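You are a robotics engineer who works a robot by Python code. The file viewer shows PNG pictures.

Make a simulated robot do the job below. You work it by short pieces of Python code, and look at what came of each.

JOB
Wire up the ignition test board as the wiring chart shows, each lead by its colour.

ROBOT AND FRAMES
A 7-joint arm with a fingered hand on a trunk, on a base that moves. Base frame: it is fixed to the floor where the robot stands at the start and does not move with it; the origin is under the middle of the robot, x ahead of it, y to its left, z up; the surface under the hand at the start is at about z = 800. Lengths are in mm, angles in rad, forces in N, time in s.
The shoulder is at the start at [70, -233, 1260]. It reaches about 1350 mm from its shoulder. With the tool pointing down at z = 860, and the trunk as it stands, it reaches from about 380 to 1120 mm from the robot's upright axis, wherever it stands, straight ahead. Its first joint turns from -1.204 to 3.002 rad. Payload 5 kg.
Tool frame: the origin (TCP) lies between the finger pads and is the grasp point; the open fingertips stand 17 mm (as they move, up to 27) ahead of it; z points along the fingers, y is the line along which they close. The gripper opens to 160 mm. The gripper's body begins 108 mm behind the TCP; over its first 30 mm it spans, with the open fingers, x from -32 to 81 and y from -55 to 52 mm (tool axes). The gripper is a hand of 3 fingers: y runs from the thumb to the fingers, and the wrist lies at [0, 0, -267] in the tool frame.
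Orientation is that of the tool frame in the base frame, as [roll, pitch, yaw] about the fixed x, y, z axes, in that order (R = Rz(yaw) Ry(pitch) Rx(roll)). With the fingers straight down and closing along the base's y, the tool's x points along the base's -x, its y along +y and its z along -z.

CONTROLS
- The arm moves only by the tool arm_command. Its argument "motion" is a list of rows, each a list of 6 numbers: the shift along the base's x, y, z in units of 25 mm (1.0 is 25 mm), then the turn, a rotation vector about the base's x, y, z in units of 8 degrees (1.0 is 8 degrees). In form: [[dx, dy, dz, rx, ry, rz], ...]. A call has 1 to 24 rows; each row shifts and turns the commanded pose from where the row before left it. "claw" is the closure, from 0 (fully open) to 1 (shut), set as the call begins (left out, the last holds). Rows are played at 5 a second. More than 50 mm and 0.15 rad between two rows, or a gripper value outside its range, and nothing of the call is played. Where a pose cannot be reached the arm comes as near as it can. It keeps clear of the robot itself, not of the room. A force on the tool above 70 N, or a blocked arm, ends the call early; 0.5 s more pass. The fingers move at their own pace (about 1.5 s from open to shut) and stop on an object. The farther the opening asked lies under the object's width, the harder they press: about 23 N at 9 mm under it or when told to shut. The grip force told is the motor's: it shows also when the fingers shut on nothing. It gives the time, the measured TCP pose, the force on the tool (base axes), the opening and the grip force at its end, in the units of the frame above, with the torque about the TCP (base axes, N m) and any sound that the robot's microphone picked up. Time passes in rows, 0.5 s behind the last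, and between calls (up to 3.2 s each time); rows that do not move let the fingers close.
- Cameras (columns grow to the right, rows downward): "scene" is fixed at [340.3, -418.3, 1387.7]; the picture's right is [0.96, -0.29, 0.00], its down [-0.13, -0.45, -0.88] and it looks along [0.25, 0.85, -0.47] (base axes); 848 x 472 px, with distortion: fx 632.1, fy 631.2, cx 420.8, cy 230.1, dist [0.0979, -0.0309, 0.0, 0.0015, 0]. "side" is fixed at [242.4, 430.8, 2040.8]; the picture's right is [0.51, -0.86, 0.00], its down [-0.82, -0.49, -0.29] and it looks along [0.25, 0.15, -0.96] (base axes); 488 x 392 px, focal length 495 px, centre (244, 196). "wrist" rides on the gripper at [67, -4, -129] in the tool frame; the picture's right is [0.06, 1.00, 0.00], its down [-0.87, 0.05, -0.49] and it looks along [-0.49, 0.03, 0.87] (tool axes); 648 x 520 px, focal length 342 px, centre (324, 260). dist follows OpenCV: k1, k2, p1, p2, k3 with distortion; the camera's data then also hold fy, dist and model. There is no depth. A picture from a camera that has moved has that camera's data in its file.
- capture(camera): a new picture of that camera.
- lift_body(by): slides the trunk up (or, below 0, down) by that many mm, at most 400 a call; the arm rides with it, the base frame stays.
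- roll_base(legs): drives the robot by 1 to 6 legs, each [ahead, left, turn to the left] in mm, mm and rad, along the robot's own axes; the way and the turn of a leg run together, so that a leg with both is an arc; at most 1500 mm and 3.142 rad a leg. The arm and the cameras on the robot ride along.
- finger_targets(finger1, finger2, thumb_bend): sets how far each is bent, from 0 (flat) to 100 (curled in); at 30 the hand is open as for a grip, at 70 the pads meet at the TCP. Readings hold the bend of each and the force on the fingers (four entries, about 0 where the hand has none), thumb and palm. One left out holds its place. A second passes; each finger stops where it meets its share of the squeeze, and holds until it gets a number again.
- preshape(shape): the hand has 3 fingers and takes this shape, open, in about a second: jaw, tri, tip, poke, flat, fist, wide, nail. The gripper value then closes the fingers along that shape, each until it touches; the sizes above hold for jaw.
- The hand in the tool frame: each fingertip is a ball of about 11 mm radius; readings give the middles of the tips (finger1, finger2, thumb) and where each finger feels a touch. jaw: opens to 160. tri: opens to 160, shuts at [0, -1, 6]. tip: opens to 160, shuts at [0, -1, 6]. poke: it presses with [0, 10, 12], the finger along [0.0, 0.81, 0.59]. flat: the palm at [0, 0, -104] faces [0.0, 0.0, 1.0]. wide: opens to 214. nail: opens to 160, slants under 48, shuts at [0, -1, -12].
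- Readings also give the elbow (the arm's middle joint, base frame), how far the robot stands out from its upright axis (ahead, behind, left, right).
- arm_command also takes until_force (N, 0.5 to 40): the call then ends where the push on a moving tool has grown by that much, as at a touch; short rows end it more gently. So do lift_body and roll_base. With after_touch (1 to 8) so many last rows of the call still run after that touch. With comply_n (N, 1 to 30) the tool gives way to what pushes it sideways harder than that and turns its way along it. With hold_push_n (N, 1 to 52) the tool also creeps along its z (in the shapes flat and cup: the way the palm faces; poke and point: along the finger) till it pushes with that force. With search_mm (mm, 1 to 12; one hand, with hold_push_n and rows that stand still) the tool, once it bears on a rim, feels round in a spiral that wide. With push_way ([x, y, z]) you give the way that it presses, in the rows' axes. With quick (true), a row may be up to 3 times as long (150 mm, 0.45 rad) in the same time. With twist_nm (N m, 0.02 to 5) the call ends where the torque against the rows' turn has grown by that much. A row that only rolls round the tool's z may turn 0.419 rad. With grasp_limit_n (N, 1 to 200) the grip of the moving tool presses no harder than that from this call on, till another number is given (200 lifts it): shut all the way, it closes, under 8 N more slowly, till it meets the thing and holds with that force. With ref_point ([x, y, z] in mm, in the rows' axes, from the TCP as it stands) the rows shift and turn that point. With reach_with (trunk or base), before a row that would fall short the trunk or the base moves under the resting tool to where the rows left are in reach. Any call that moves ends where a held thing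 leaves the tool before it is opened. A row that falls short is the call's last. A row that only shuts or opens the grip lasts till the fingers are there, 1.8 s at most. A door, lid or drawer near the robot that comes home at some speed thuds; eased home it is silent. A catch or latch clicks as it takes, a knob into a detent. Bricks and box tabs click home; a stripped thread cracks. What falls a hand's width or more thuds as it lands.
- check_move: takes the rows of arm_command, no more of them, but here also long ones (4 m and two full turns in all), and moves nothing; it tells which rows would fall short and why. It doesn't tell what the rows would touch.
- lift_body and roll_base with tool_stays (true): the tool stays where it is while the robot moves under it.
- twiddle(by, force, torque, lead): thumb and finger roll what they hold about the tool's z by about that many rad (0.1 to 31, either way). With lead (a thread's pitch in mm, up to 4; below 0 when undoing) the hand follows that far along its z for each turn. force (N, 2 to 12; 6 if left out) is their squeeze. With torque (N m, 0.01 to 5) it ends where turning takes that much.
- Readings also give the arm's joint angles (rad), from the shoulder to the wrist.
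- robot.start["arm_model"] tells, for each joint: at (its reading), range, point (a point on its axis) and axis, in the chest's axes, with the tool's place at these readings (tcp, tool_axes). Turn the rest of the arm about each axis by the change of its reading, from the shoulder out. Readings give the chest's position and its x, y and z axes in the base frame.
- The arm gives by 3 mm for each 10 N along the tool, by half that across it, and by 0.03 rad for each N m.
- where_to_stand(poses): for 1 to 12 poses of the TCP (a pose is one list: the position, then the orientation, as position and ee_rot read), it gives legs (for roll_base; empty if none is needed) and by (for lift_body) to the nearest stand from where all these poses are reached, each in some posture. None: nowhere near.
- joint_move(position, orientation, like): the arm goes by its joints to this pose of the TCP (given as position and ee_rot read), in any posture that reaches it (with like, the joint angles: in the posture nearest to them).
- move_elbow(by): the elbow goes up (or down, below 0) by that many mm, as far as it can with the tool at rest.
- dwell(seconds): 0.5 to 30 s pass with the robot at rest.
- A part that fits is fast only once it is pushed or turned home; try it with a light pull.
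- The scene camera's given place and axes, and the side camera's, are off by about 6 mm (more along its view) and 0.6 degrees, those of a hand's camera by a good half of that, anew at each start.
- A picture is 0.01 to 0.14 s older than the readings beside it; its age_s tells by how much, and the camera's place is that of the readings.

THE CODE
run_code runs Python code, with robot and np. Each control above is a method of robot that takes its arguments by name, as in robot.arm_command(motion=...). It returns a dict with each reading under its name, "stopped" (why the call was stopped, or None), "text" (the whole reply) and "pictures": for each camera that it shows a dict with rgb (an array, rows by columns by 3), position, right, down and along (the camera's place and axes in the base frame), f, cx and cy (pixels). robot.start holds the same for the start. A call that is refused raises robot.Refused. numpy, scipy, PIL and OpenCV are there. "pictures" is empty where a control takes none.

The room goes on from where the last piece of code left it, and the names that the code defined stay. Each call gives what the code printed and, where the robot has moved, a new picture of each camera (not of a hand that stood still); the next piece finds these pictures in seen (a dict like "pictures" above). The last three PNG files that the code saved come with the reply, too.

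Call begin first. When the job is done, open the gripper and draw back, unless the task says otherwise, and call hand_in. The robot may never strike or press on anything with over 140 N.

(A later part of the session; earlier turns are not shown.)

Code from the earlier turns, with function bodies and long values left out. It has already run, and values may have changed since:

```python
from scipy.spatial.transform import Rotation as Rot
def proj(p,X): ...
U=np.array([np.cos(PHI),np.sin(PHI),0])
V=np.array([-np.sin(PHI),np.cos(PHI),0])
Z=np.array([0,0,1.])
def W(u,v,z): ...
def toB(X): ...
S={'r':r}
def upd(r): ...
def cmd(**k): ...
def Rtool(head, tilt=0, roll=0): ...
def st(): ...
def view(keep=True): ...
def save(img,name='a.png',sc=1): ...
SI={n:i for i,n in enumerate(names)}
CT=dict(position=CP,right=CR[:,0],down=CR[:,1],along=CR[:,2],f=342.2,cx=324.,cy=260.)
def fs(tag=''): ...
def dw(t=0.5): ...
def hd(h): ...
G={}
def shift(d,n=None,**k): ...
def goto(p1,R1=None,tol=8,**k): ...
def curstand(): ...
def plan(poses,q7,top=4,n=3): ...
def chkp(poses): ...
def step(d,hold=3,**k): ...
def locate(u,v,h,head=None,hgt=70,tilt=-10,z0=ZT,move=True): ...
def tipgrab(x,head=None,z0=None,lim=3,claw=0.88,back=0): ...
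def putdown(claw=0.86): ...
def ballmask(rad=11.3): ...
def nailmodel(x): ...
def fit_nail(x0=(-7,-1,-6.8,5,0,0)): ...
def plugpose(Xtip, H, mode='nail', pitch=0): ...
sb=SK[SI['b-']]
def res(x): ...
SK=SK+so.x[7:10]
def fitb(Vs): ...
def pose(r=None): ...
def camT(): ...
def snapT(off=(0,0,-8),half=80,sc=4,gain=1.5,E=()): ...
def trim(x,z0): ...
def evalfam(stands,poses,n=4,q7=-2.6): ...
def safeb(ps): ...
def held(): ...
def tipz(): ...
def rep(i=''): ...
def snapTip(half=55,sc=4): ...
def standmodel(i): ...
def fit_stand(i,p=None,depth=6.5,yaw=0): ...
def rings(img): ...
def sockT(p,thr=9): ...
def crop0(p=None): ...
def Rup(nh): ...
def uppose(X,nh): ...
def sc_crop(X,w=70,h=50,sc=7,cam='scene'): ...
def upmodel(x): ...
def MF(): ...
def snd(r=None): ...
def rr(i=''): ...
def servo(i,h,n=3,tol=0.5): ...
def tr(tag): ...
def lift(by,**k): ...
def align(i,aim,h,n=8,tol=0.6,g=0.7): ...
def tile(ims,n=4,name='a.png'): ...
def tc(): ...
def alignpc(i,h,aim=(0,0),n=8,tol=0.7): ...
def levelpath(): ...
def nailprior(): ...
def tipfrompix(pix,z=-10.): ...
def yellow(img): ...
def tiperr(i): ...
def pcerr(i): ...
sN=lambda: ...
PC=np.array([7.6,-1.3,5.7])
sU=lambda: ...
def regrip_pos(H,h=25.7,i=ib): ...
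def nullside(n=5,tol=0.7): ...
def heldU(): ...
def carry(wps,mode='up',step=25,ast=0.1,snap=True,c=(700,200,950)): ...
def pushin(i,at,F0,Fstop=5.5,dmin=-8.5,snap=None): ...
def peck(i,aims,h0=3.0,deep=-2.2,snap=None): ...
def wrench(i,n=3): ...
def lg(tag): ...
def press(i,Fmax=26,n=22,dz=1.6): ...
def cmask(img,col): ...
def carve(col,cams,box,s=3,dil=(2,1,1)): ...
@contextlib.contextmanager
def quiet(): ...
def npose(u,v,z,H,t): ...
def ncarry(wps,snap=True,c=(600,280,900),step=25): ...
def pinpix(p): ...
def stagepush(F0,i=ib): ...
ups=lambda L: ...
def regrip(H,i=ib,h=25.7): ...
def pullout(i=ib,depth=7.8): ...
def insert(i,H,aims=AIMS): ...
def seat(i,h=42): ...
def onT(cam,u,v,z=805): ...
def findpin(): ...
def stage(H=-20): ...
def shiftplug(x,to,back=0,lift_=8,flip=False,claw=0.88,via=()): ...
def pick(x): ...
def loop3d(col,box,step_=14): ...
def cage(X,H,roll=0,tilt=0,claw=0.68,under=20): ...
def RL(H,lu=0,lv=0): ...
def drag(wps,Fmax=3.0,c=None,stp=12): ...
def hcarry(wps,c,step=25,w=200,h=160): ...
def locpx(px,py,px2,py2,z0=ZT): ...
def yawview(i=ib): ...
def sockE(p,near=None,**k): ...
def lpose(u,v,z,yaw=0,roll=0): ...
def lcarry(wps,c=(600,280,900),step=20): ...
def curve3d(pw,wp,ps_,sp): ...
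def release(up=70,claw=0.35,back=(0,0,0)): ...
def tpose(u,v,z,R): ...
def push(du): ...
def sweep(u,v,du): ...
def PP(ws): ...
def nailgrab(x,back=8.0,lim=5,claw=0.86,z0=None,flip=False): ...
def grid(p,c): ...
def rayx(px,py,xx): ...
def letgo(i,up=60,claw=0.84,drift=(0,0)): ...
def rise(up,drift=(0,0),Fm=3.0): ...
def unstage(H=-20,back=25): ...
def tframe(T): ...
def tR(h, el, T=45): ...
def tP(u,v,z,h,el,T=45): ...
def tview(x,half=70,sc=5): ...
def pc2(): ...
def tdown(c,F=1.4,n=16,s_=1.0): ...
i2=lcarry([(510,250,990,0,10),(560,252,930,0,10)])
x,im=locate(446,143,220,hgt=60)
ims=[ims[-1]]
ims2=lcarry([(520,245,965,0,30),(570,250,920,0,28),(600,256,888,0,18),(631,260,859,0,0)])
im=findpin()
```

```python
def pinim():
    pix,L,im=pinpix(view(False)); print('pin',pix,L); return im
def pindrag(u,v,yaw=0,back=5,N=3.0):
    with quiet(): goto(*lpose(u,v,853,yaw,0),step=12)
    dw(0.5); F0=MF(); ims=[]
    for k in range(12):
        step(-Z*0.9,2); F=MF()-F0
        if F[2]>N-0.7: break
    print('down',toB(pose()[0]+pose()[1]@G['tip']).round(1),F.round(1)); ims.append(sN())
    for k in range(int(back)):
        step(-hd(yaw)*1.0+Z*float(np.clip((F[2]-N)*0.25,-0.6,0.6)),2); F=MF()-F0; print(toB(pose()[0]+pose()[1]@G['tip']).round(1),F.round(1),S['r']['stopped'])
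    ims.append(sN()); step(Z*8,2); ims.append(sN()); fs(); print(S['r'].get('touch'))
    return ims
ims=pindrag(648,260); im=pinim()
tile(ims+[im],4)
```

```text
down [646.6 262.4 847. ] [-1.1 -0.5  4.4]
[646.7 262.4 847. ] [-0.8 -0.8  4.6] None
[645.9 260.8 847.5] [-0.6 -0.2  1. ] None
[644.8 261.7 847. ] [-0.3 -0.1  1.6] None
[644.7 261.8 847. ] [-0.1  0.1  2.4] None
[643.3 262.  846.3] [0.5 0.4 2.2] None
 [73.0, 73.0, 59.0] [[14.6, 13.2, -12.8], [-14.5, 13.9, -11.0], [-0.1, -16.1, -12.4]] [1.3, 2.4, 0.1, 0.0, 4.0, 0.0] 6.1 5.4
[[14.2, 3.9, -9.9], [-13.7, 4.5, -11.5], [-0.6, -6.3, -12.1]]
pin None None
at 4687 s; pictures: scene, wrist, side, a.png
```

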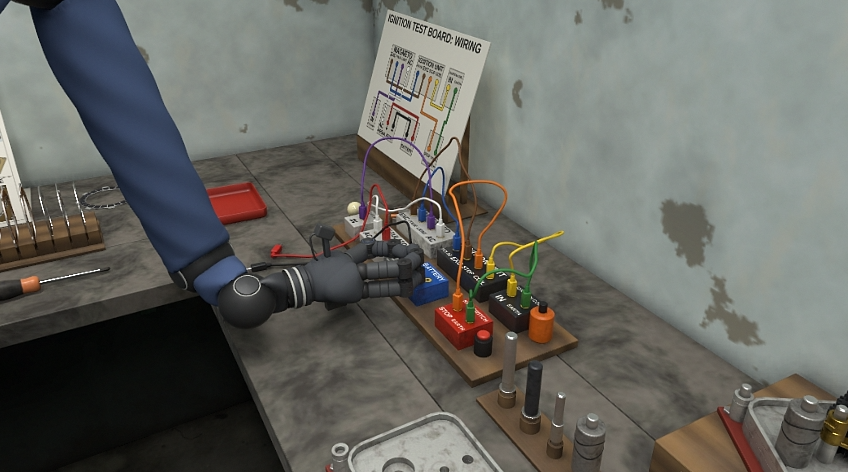

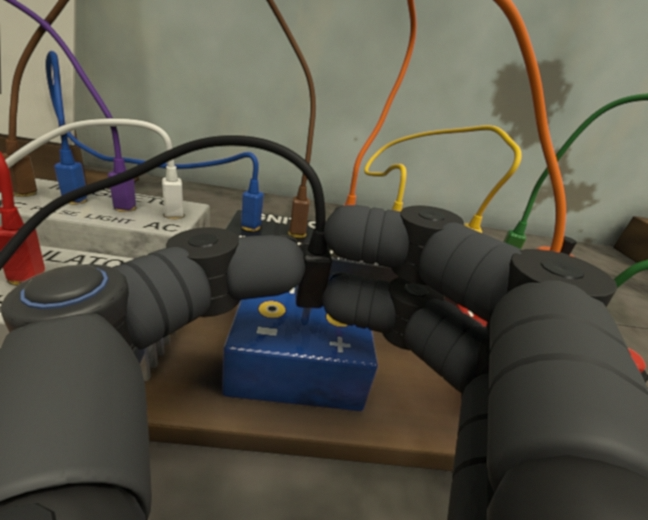

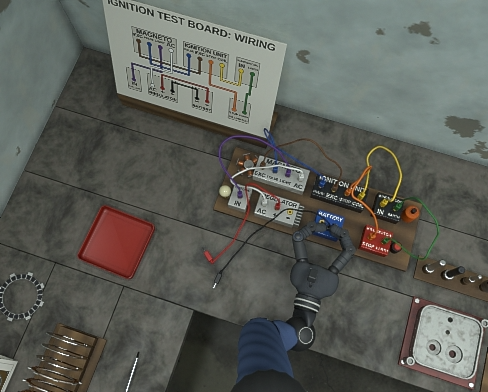

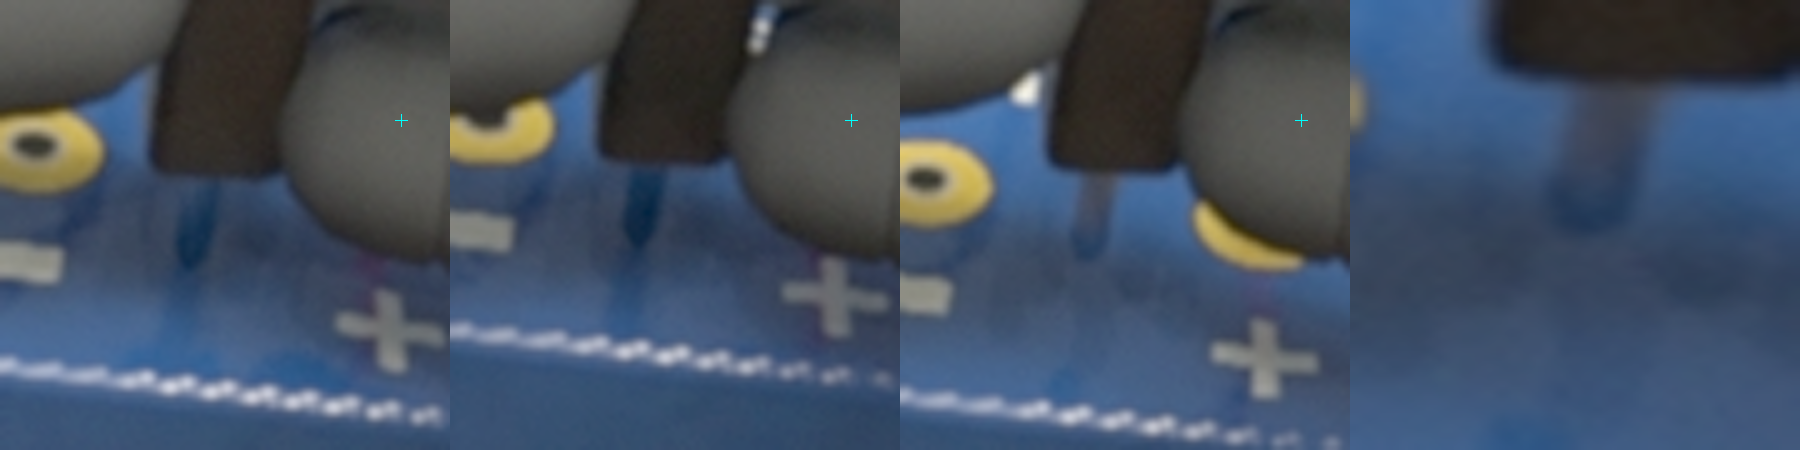

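```python
ims=pindrag(650,260,back=8); dw(3); ims.append(sN())
tile(ims,4)
```

```text
down [650.6 261.9 848.2] [-0.9  0.7  3.1]
[649.6 262.3 846.7] [-0.7  0.4  4.8] None
[648.2 263.  846.4] [-0.5  0.5  4.1] None
[648.2 260.8 845.8] [-0.3  0.4  0.8] None
[646.9 261.6 846.8] [-0.3  0.3  1.3] None
[646.3 262.1 845.8] [-0.2  0.2  2.7] None
[645.  261.7 845.6] [-0.   0.1  1.3] None
[644.  262.9 846.6] [-0.1 -0.2  2.4] None
[640.7 262.4 845.2] [-0.4  0.1  2. ] None
 [74.0, 73.0, 59.0] [[15.6, 12.2, -12.4], [-14.5, 13.9, -11.0], [-0.1, -16.1, -12.4]] [1.3, 2.4, 0.1, 0.0, 3.9, 0.0] 6.0 4.9
[[15.1, 3.2, -9.3], [-14.8, 5.2, -10.3], [-2.8, -5.5, -9.2]]
at 4704 s; pictures: scene, wrist, side, a.png
```

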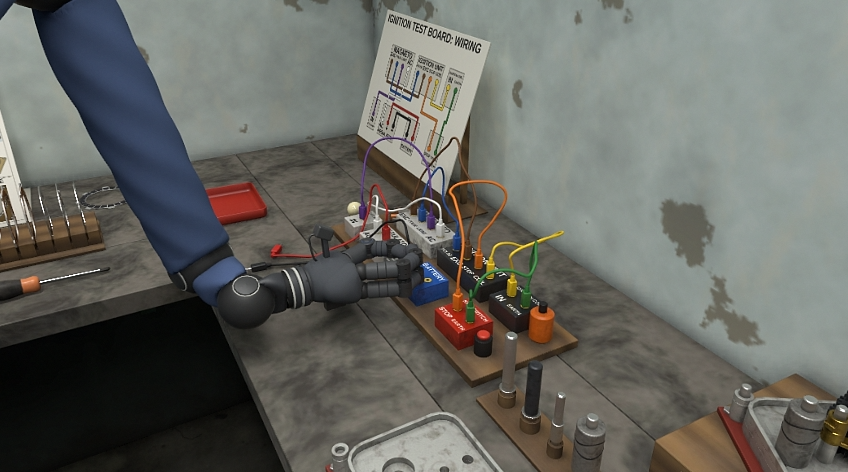

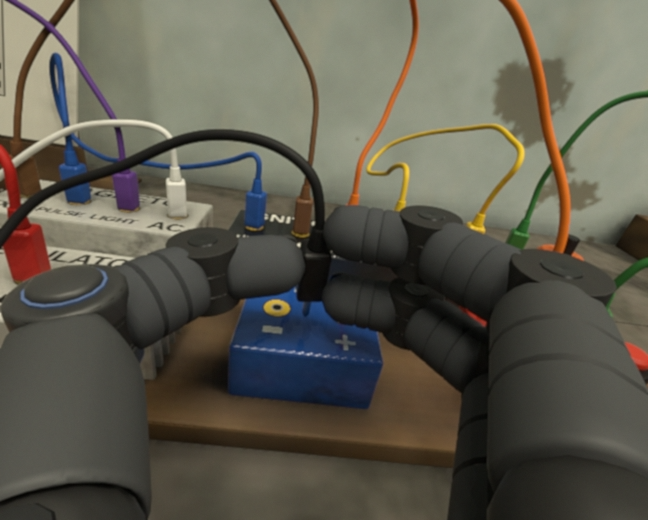

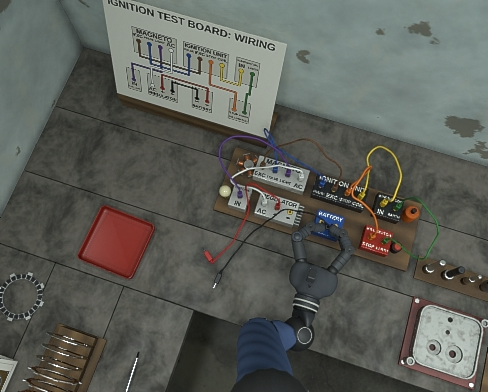

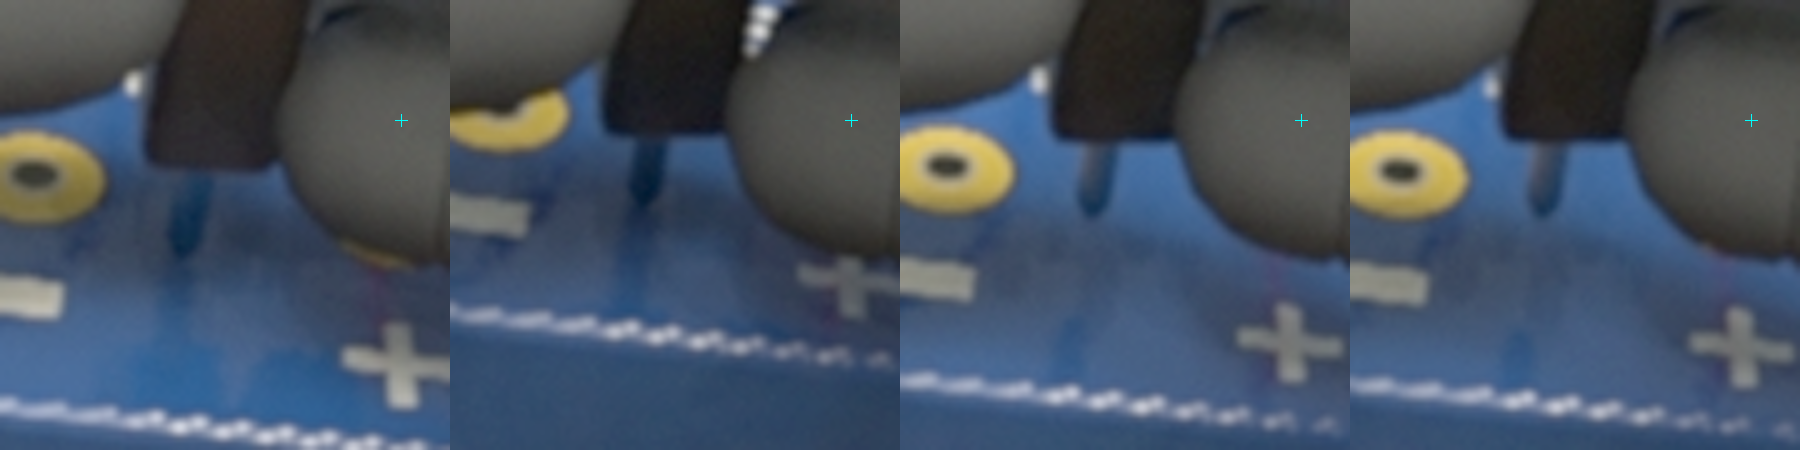

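```python
c0=proj(CT,np.array([[-30.,0,-7]]))[0]
pix=c0+(np.array([194,218-18])-225)/5; print(pix)
for z in (-4,-3,-2,-1,0): print(z,tipfrompix(pix,z))
ip=SI['b+']; sp=SK[ip]; print(toB(sp))
tipfrompix(pix,-2.0)
def ypose(X,yaw,pitch=0):
    R=Rot.from_rotvec(Z*np.radians(yaw)).as_matrix()@Rot.from_rotvec(V*np.radians(pitch)).as_matrix()@plugpose(sb,0)[1]
    return X-R@G['tip'],R
ims=[]
for X,y_,p_ in [(W(640,250,857),10,4),(W(645,240,855),22,7),(sp+Z*5,22,7)]:
    with quiet(): goto(*ypose(X,y_,p_),step=10)
    dw(0.5); print(MF().round(1),S['r']['finger forces'])
st(); tile([sN(),sc_crop(sp+Z*20,70,70,4),sc_crop(sp+Z*20,45,45,6,cam='side')],3)
```

```text
[305.58 313.33]
-4 [-31.76  -3.09  -4.  ]
-3 [-32.55  -3.11  -3.  ]
-2 [-33.34  -3.12  -2.  ]
-1 [-34.13  -3.14  -1.  ]
0 [-34.92  -3.16   0.  ]
[660.9  242.93 847.39]
[-0.   0.3 -0.4] [1.1, 2.4, 0.0, 0.1, 3.8, 0.0]
[-0.  -0.2 -0.5] [1.1, 2.4, 0.1, 0.0, 3.6, 0.0]
[-0.  -0.3 -0.7] [1.2, 2.4, 0.0, 0.0, 3.7, 0.1]
tcpB [666.93 245.38 885.7 ] zB [0.92, 0.37, -0.13] xB [0.08, 0.14, 0.99] F [-0.1, 0.5, -0.1] w 6.0 g 5.5 q [-0.089, 2.18, -1.566, 1.916, 0.918, -1.021, -2.468] elb [ 251.95  117.22 1383.5 ] None
at 4712 s; pictures: scene, wrist, side, a.png
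```

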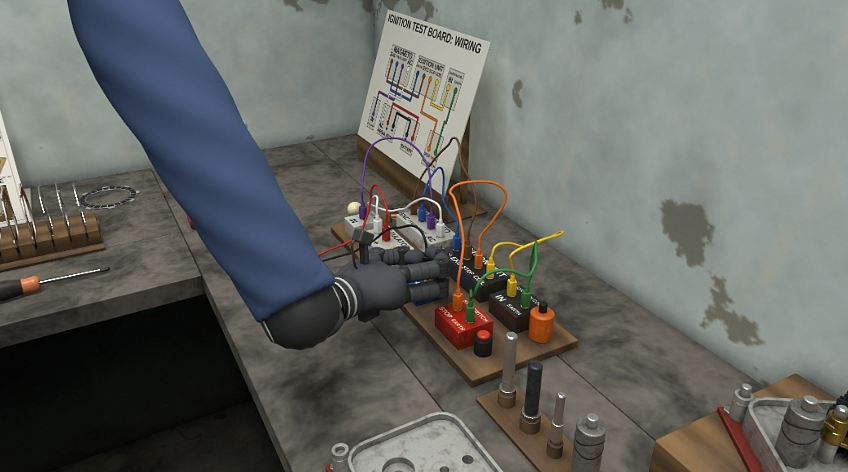

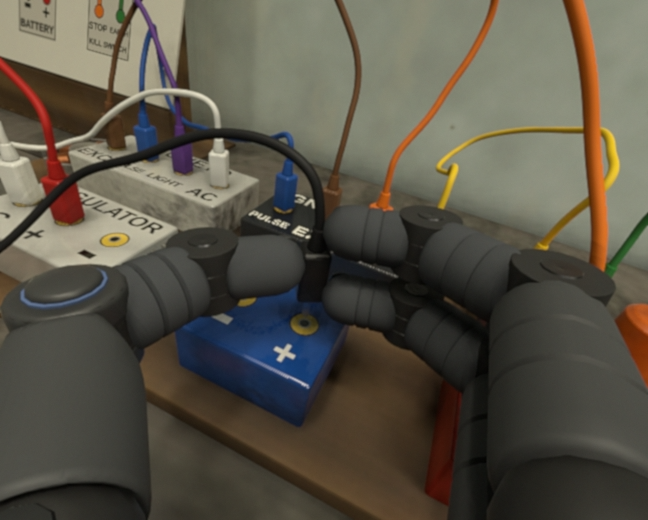

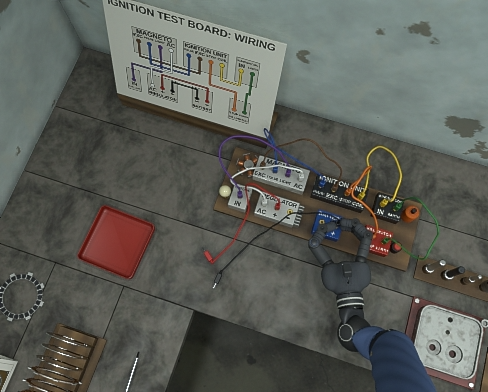

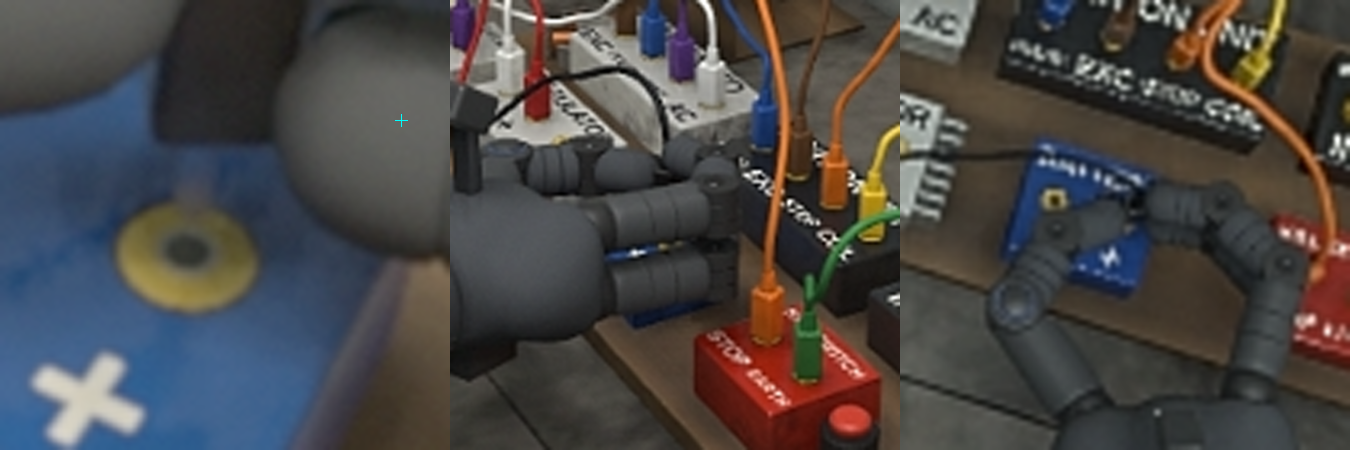

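```python
tipfrompix(pix,-3.0)
ok,ims,F0,at=peck(ip,[(0,0),(-1.8,-0.7),(1.8,0.7),(0.7,-1.8),(-0.7,1.8)],deep=-3.0,snap=sN); print(ok,at); fs(); print(S['r'].get('touch'))
tile(ims+[sc_crop(sp+Z*20,70,70,4)],4)
```

```text
aim (0, 0) at [-0.4  0.2  3.2]: [0.3 1.1 1.5] F0.2 [-0.1 -0.   1.4] F0.3 [-1.3 -0.6  0.1] F0.4 [-1.4 -0.1 -0.8] F0.0 [-0.6 -0.2 -1.6] F0.8 [ 0.4 -0.1 -2.8] F1.3 [-0.9 -0.8 -3.5] F2.9
True [-0.91 -0.79]
 [74.0, 73.0, 59.0] [[15.6, 12.2, -12.4], [-14.5, 13.9, -11.0], [-0.1, -16.1, -12.4]] [1.2, 2.3, 0.0, 0.0, 4.0, 0.1] 6.1 4.9
[[14.9, 2.8, -9.8], [-13.7, 5.6, -9.6], [-1.8, -7.1, -8.2]]
at 4722 s; pictures: scene, wrist, side, a.png
```

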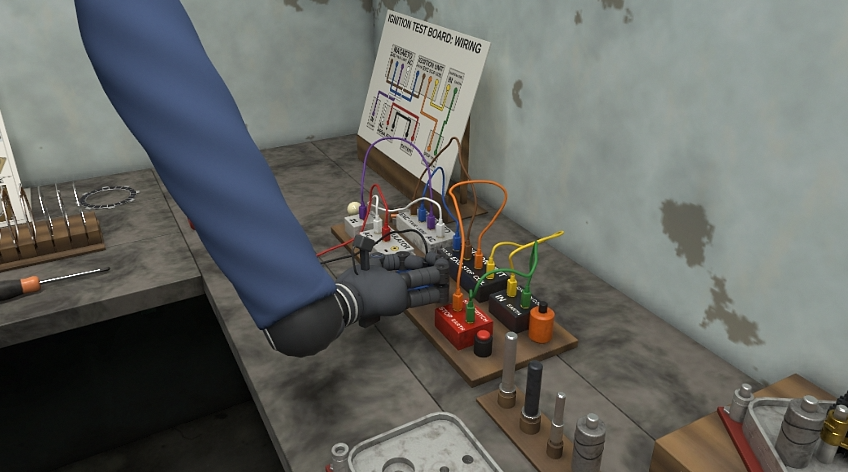

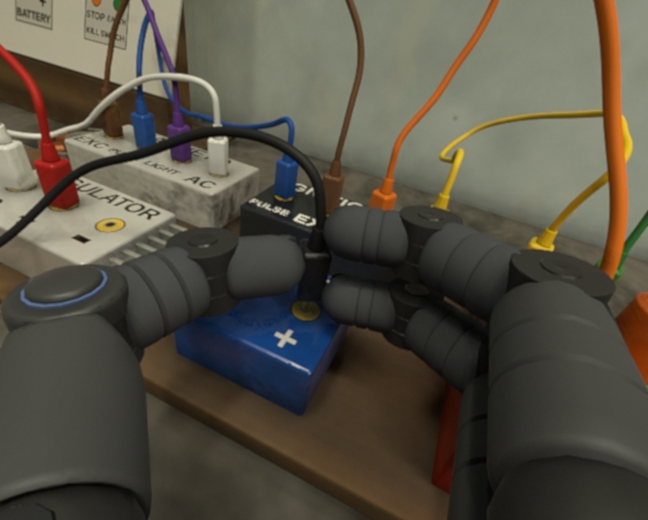

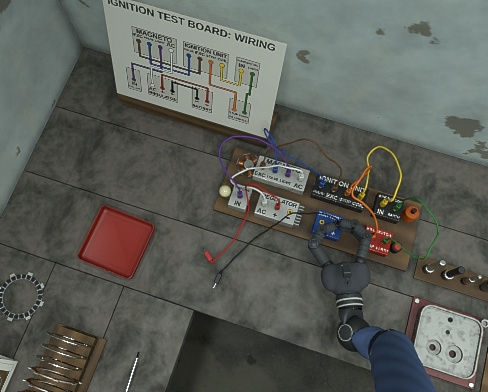

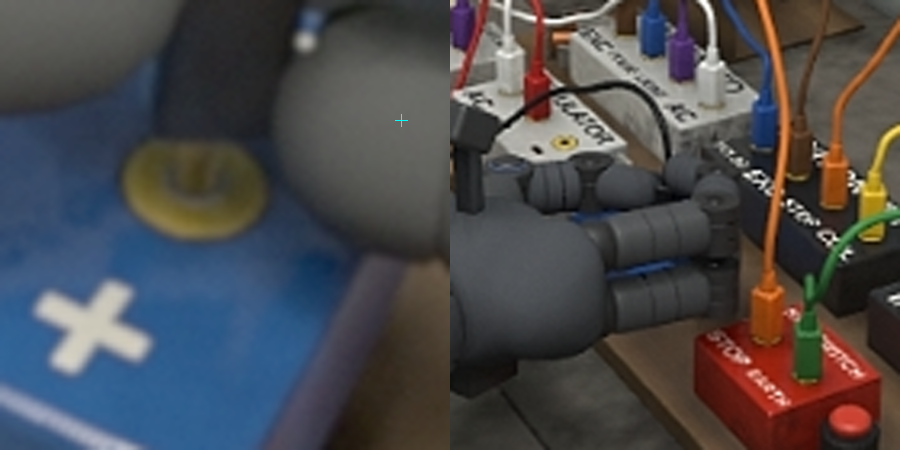

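```python
def ypush(i,F0,yaw,lim=7,back=0):
    cmd(motion=[[0]*6]*4,claw=1.0,grasp_limit_n=lim); log=[]
    for k in range(10):
        b=min(back,1.2) if k>=1 else 0; back-=b
        F=MF()-F0; lat=0.3*W(F[0],F[1],0) if b==0 else 0
        step(-hd(yaw)*b+lat-Z*1.0,3); stp=S['r']['stopped']; d,p=tiperr(i); F=MF()-F0
        log.append('%s F%s %s'%(toB(d).round(1),F.round(1),stp or ''))
        if (F[2]>5 and d[2]<-7 and back<=0) or F[2]>9 or d[2]<-10 or stp: break
    print('\n'.join(log)); return sN()
ims=[ypush(ip,F0,22)]
p_,R_=pose(); print('b- in tool',(R_.T@(sb+Z*24-p_)).round(1),'kSTOP in tool',(R_.T@(SK[SI['kSTOP']]+Z*24-p_)).round(1))
step(Z*1.5,2); cmd(motion=[[0]*6]*6,claw=0.91); fs('open'); print(MF(),S['r'].get('touch')); ims.append(sN())
for k in range(3): step(-hd(22)*5+Z*1,2); print(MF().round(1),S['r']['finger forces'])
shift(-hd(15)*45+Z*10,n=3); ims.append(sc_crop(sp+Z*15,50,50,7)); tile(ims,3)
```

```text
[-1.4 -0.3 -3.8] F[-0.5  0.2  3.3] 
[-0.3  0.  -6.2] F[-1.2  0.4  2.7] 
[-0.3  0.4 -8.1] F[-0.  -0.1  2.9] 
[-0.4  0.8 -8.5] F[ 0.7 -0.3  5.7] 
b- in tool [  3.9 -30.5   6.8] kSTOP in tool [-12.5  82.1 -39.7]
open [71.0, 71.0, 57.0] [[15.1, 17.1, -10.5], [-15.0, 18.0, -11.4], [-0.2, -19.1, -13.4]] [0.0, 0.1, 0.0, 0.0, 0.0, 0.0] 14.5 0.1
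[ 0.01 -0.06 -0.54] None
[-0.4 -0.1  0.5] [0.0, 0.0, 0.0, 0.1, 0.1, 0.0]
[-0.5  0.2 -0.2] [0.0, 0.0, 0.0, 0.0, 0.0, 0.0]
[-0.2  0.1 -0.2] [0.1, 0.0, 0.1, 0.1, 0.1, 0.0]
at 4733 s; pictures: scene, wrist, side, a.png
```

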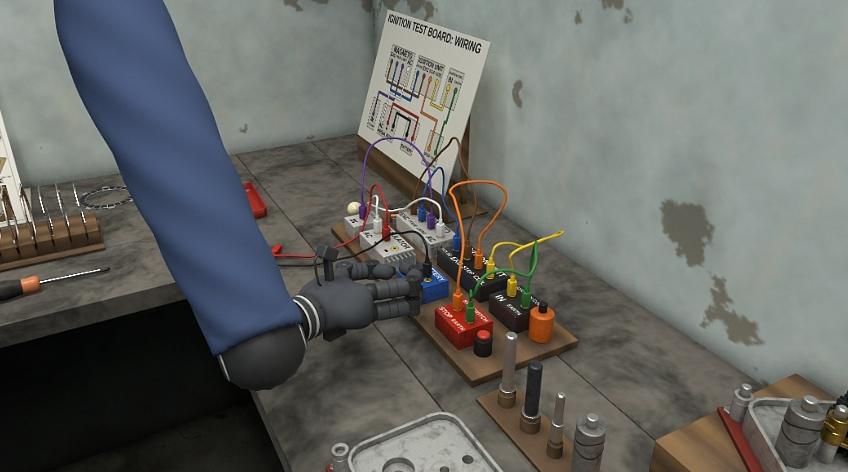

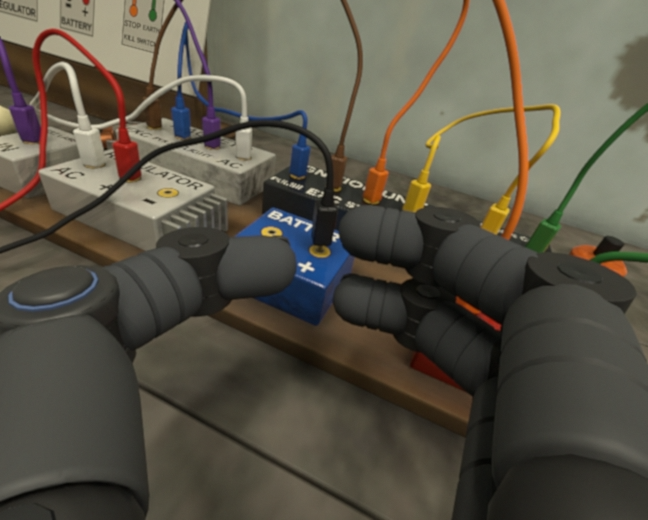

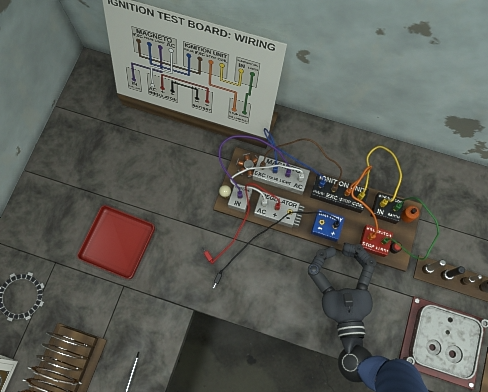

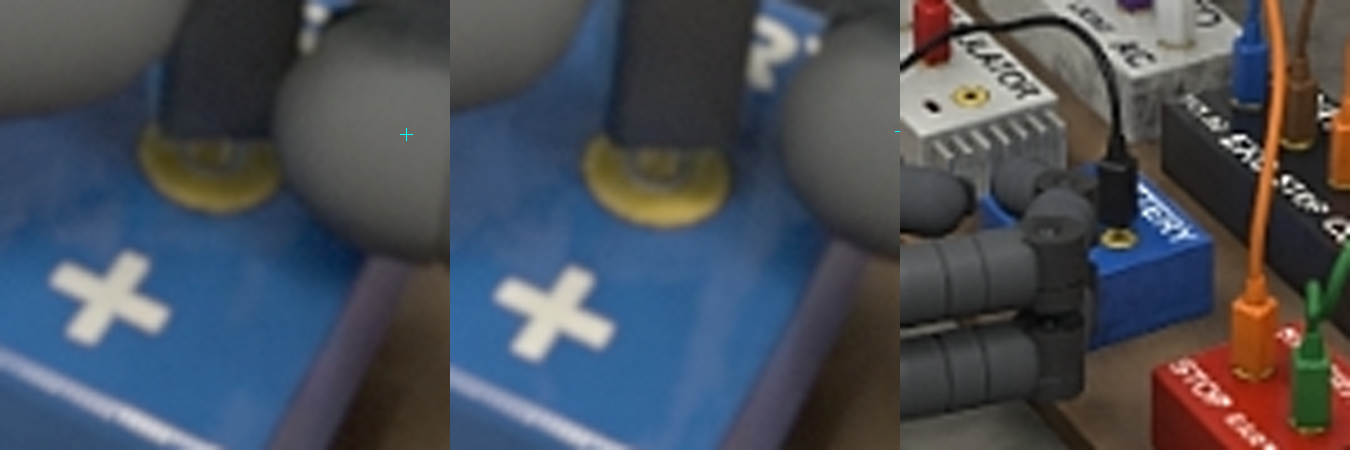

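```python
shift(-U*15+Z*60+V*15,n=3)
P=[(W(550,255,990),Rtool(10,45)),(W(550,280,1000),Rtool(20,0)),(W(560,285,960),Rtool(75,0))]; assert chkp(P)
for p_,R_ in P[:2]: goto(p_,R_,step=30)
upd(robot.preshape(shape='tip')); cmd(motion=[[0]*6]*4,claw=0.78)
goto(*P[2]); goto(W(615,255,945),Rtool(78,0)); print(MF()); goto(W(650,238,935),Rtool(80,0)); print(MF()); st()
tile([yawview(ip),sc_crop(sp+Z*60,90,90,3)],2)
```

```text
pose error (np.float64(4.411067582677741), np.float64(0.244458804300146))
[-0.11  0.43  0.1 ]
pose error (np.float64(4.076863107501231), np.float64(0.15925162654066688))
[ 0.08 -1.04 -0.8 ]
tcpB [650.47 239.85 931.4 ] zB [0.0, 0.0, -1.0] xB [0.17, 0.98, 0.0] F [0.3, -1.0, -0.8] w 34.6 g 0.1 q [-0.082, 2.33, -1.22, 1.346, -0.309, 0.963, -3.026] elb [ 200.84  136.75 1454.5 ] None
at 4747 s; pictures: scene, wrist, side, a.png
```

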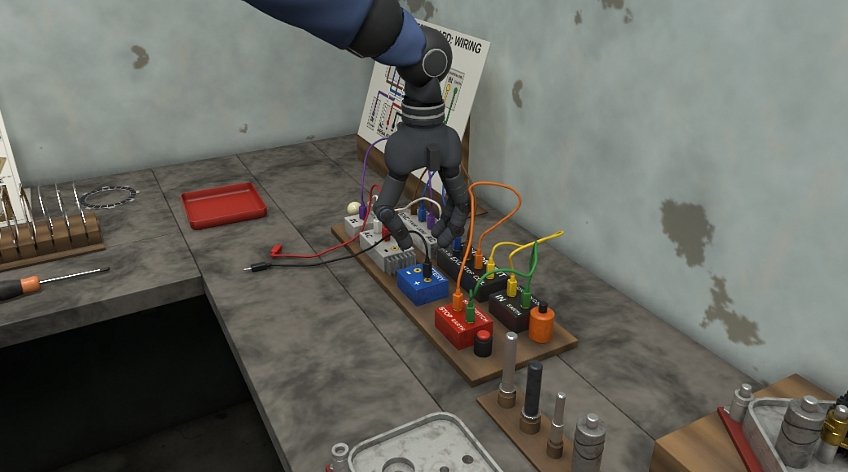

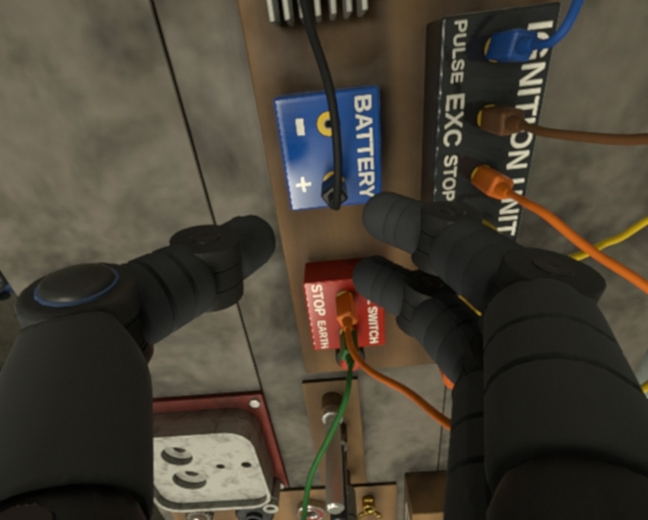

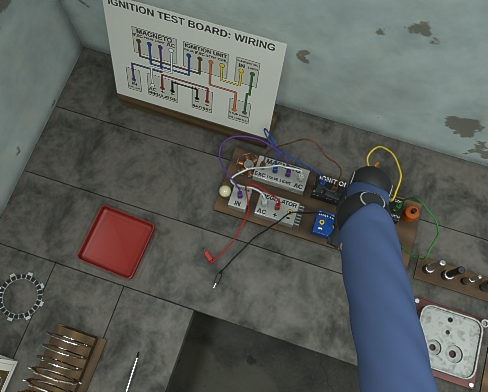

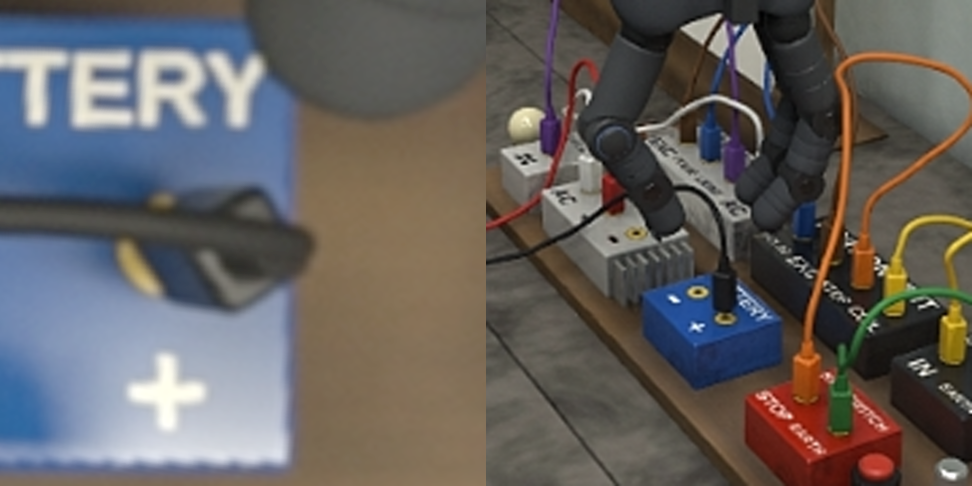

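```python
for H in (84,88,92):
    R1=Rtool(H,0); print(H,chkp([(sp+Z*85-R1@PC,R1),(sp+Z*25-R1@PC,R1)]))
R1=Rtool(92,0); print(curstand())
print(plan([(sp+Z*85-R1@PC,R1),(sp+Z*25-R1@PC,R1),(SK[SI['r-']]+Z*30,Rtool(65,0))],-2.8,top=6))
```

```text
84 True
88 True
92 True
(np.float64(-465.11657495963016), np.float64(52.38646483417998), np.float64(87.45195213227633), 1096.5)
now 0.24; [([-540, 70, 90, 1180], 0.49), ([-540, 70, 100, 1180], 0.51), ([-540, 70, 100, 1080], 0.48), ([-540, 70, 90, 1080], 0.43), ([-540, -30, 100, 1180], 0.46), ([-540, -30, 100, 1080], 0.44)]
((-540, 70, 90, 1180), np.float64(0.23787241546310556), np.float64(0.49331800969721007), array([[-0.44,  2.07, -1.53,  0.94,  0.77,  0.98, -2.48],
       [-0.47,  2.06, -1.51,  0.94,  0.77,  0.95, -2.48],
       [-0.5 ,  2.04, -1.49,  0.95,  0.76,  0.93, -2.48],
       [-0.53,  2.02, -1.47,  0.95,  0.75,  0.91, -2.49],
       [-0.54,  2.04, -1.37,  0.95,  0.64,  0.95, -2.38],
       [-0.56,  2.05, -1.26,  0.94,  0.51,  0.99, -2.27],
       [-0.59,  2.06, -1.14,  0.92,  0.38,  1.02, -2.17]]))
at 4747 s; pictures: scene, wrist, side
```

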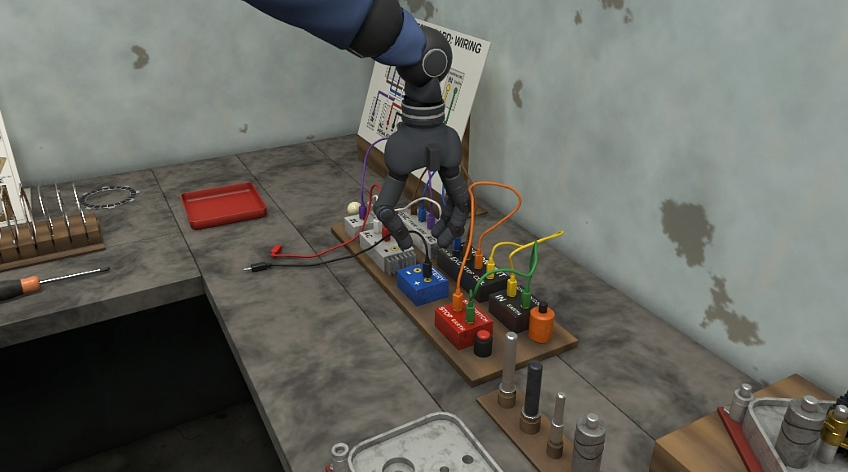

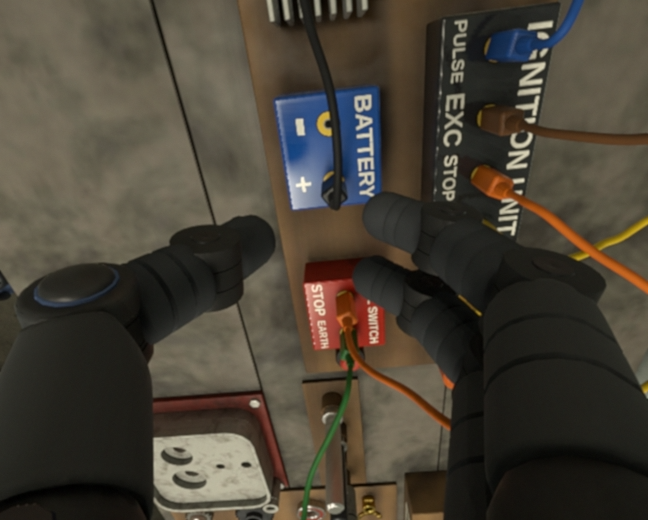

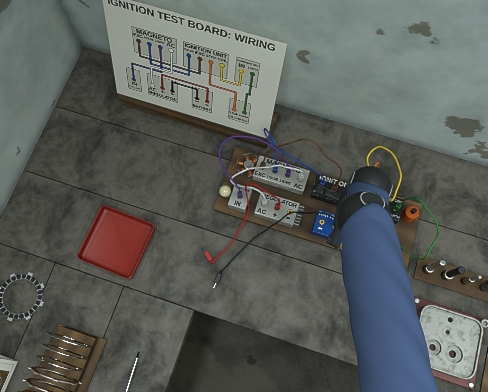

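```python
ims0=regrip(88,i=ip); st(); ims0+=pullout(i=ip)
it=SI['r-']; print(toB(SK[it]))
ims=carry([(658,248,872,86),(635,275,888,78),(610,320,895,70),(630,355,892,68),(661,359,885,68)],c=(640,380,900))
print(MF()); tile(ims+[ims0[-1]],3)
```

```text
pinch [69.0, 73.0, 69.0] [[14.6, 12.7, 6.8], [-15.0, 2.7, 3.5], [0.2, -12.7, 3.7]] [8.0, 0.0, 0.1, 0.0, 8.4, 0.1] 1.9 11.3
[-0.23  0.02 -0.12] [[10.3, 5.8, 6.2], None, [4.7, -5.0, 4.7]]
tcpB [662.87 235.21 878.7 ] zB [-0.0, -0.0, -1.0] xB [0.04, 1.0, -0.0] F [-0.3, -0.9, 0.2] w 1.9 g 11.3 q [-0.307, 2.302, -1.349, 1.325, 0.23, 0.925, -2.815] elb [ 216.5   207.13 1426.6 ] None
side 0 [-0.01  0.16 -0.03]
tip [ 7.54 -1.39 39.11]
['25.5 F-3.6 ', '29.9 F-1.3 ', '30.1 F0.6 ', '33.2 F0.1 ', '35.8 F0.1 ', '37.7 F-0.4 ']
out [69.0, 73.0, 69.0] [[14.6, 12.7, 6.8], [-15.3, 1.4, 4.3], [-0.2, -12.0, 3.7]] [9.0, 0.1, 0.1, 0.1, 9.7, 0.0] 1.1 12.4
[661.51 359.43 847.39]
[-0.43 -0.11 -0.6 ]
at 4768 s; pictures: scene, wrist, side, a.png
```

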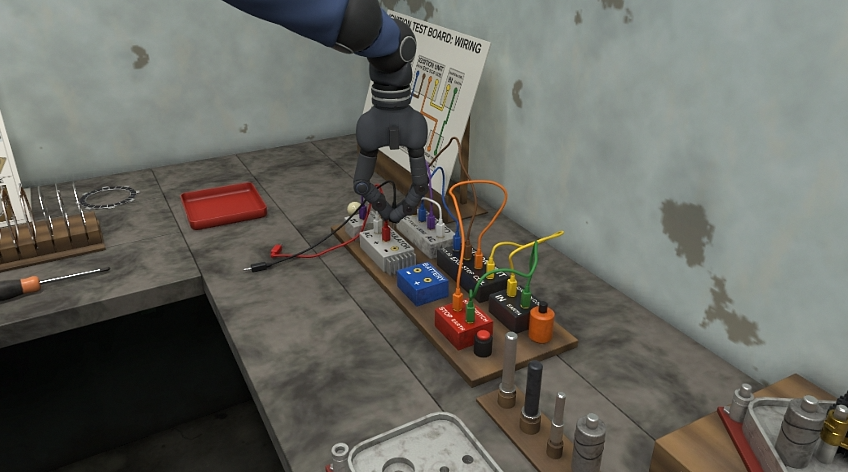

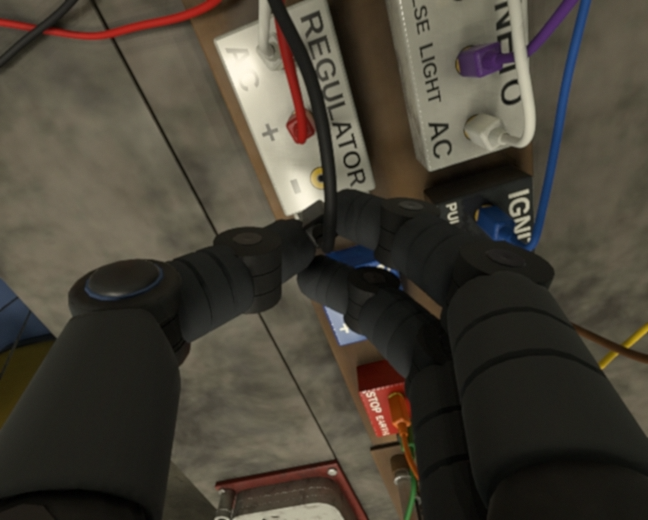

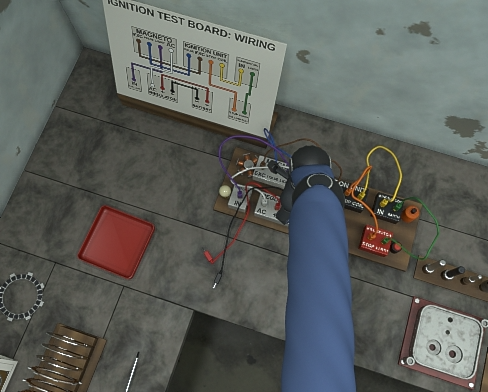

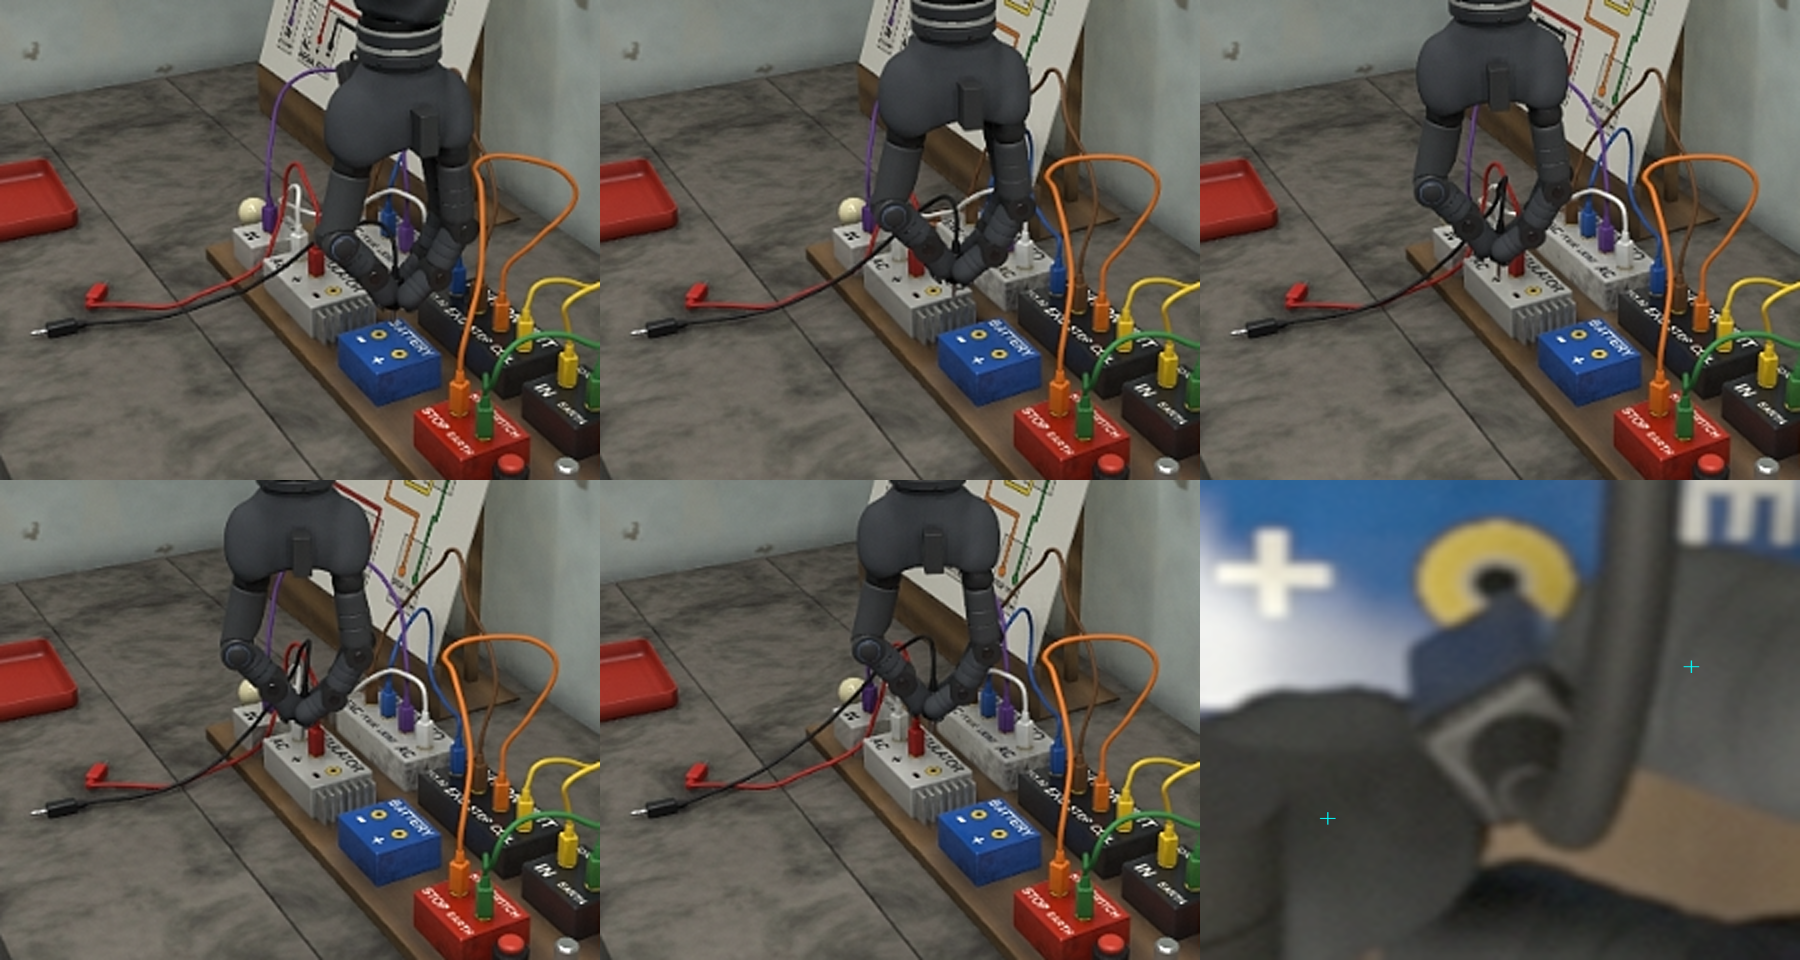

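```python
import inspect
ok,ims=insert(it,68)
def savestrip(ims,name):
    from PIL import Image
    ims=[np.asarray(i) for i in ims]
    h=max(i.shape[0] for i in ims)
    Image.fromarray(np.hstack([np.pad(i,((0,h-i.shape[0]),(0,0),(0,0))) for i in ims])).save(name)
savestrip(ims[-4:],'/tmp/a.png')
```

```text
pose error (np.float64(4.8529170376039525), np.float64(0.3724183925711084))
aim (0, 0) at [-0.1 -0.6  2.7]: [ 0.4 -0.1  2.9] F-0.4 [0.2 0.1 1.4] F-0.5 [0.5 0.9 0.8] F-0.5 [ 0.7  0.3 -0.6] F-0.6 [ 0.4  0.7 -2.1] F-1.0 [ 0.6  0.5 -4.1] F-0.1
True [0.63 0.53]
[ 1.   0.  -4.2] F[0.5 0.1 0.2] 
[ 1.1  0.6 -4.9] F[0.6 0.2 2.6] 
[ 0.8  0.5 -5.4] F[ 0.8 -0.1  3.2] 
[ 0.5  0.3 -6. ] F[0.8 0.6 4.1] 
[ 0.3  0.1 -6.2] F[0.7 0.3 3.9] 
[ 0.  -0.1 -7.8] F[0.9 0.3 4.3] 
[ 0.  -0.2 -7.9] F[0.8 0.3 3.9] 
[-0.2 -0.4 -9.6] F[0.7 0.8 3.6] 
at 4784 s; pictures: scene, wrist, side, a.png
```

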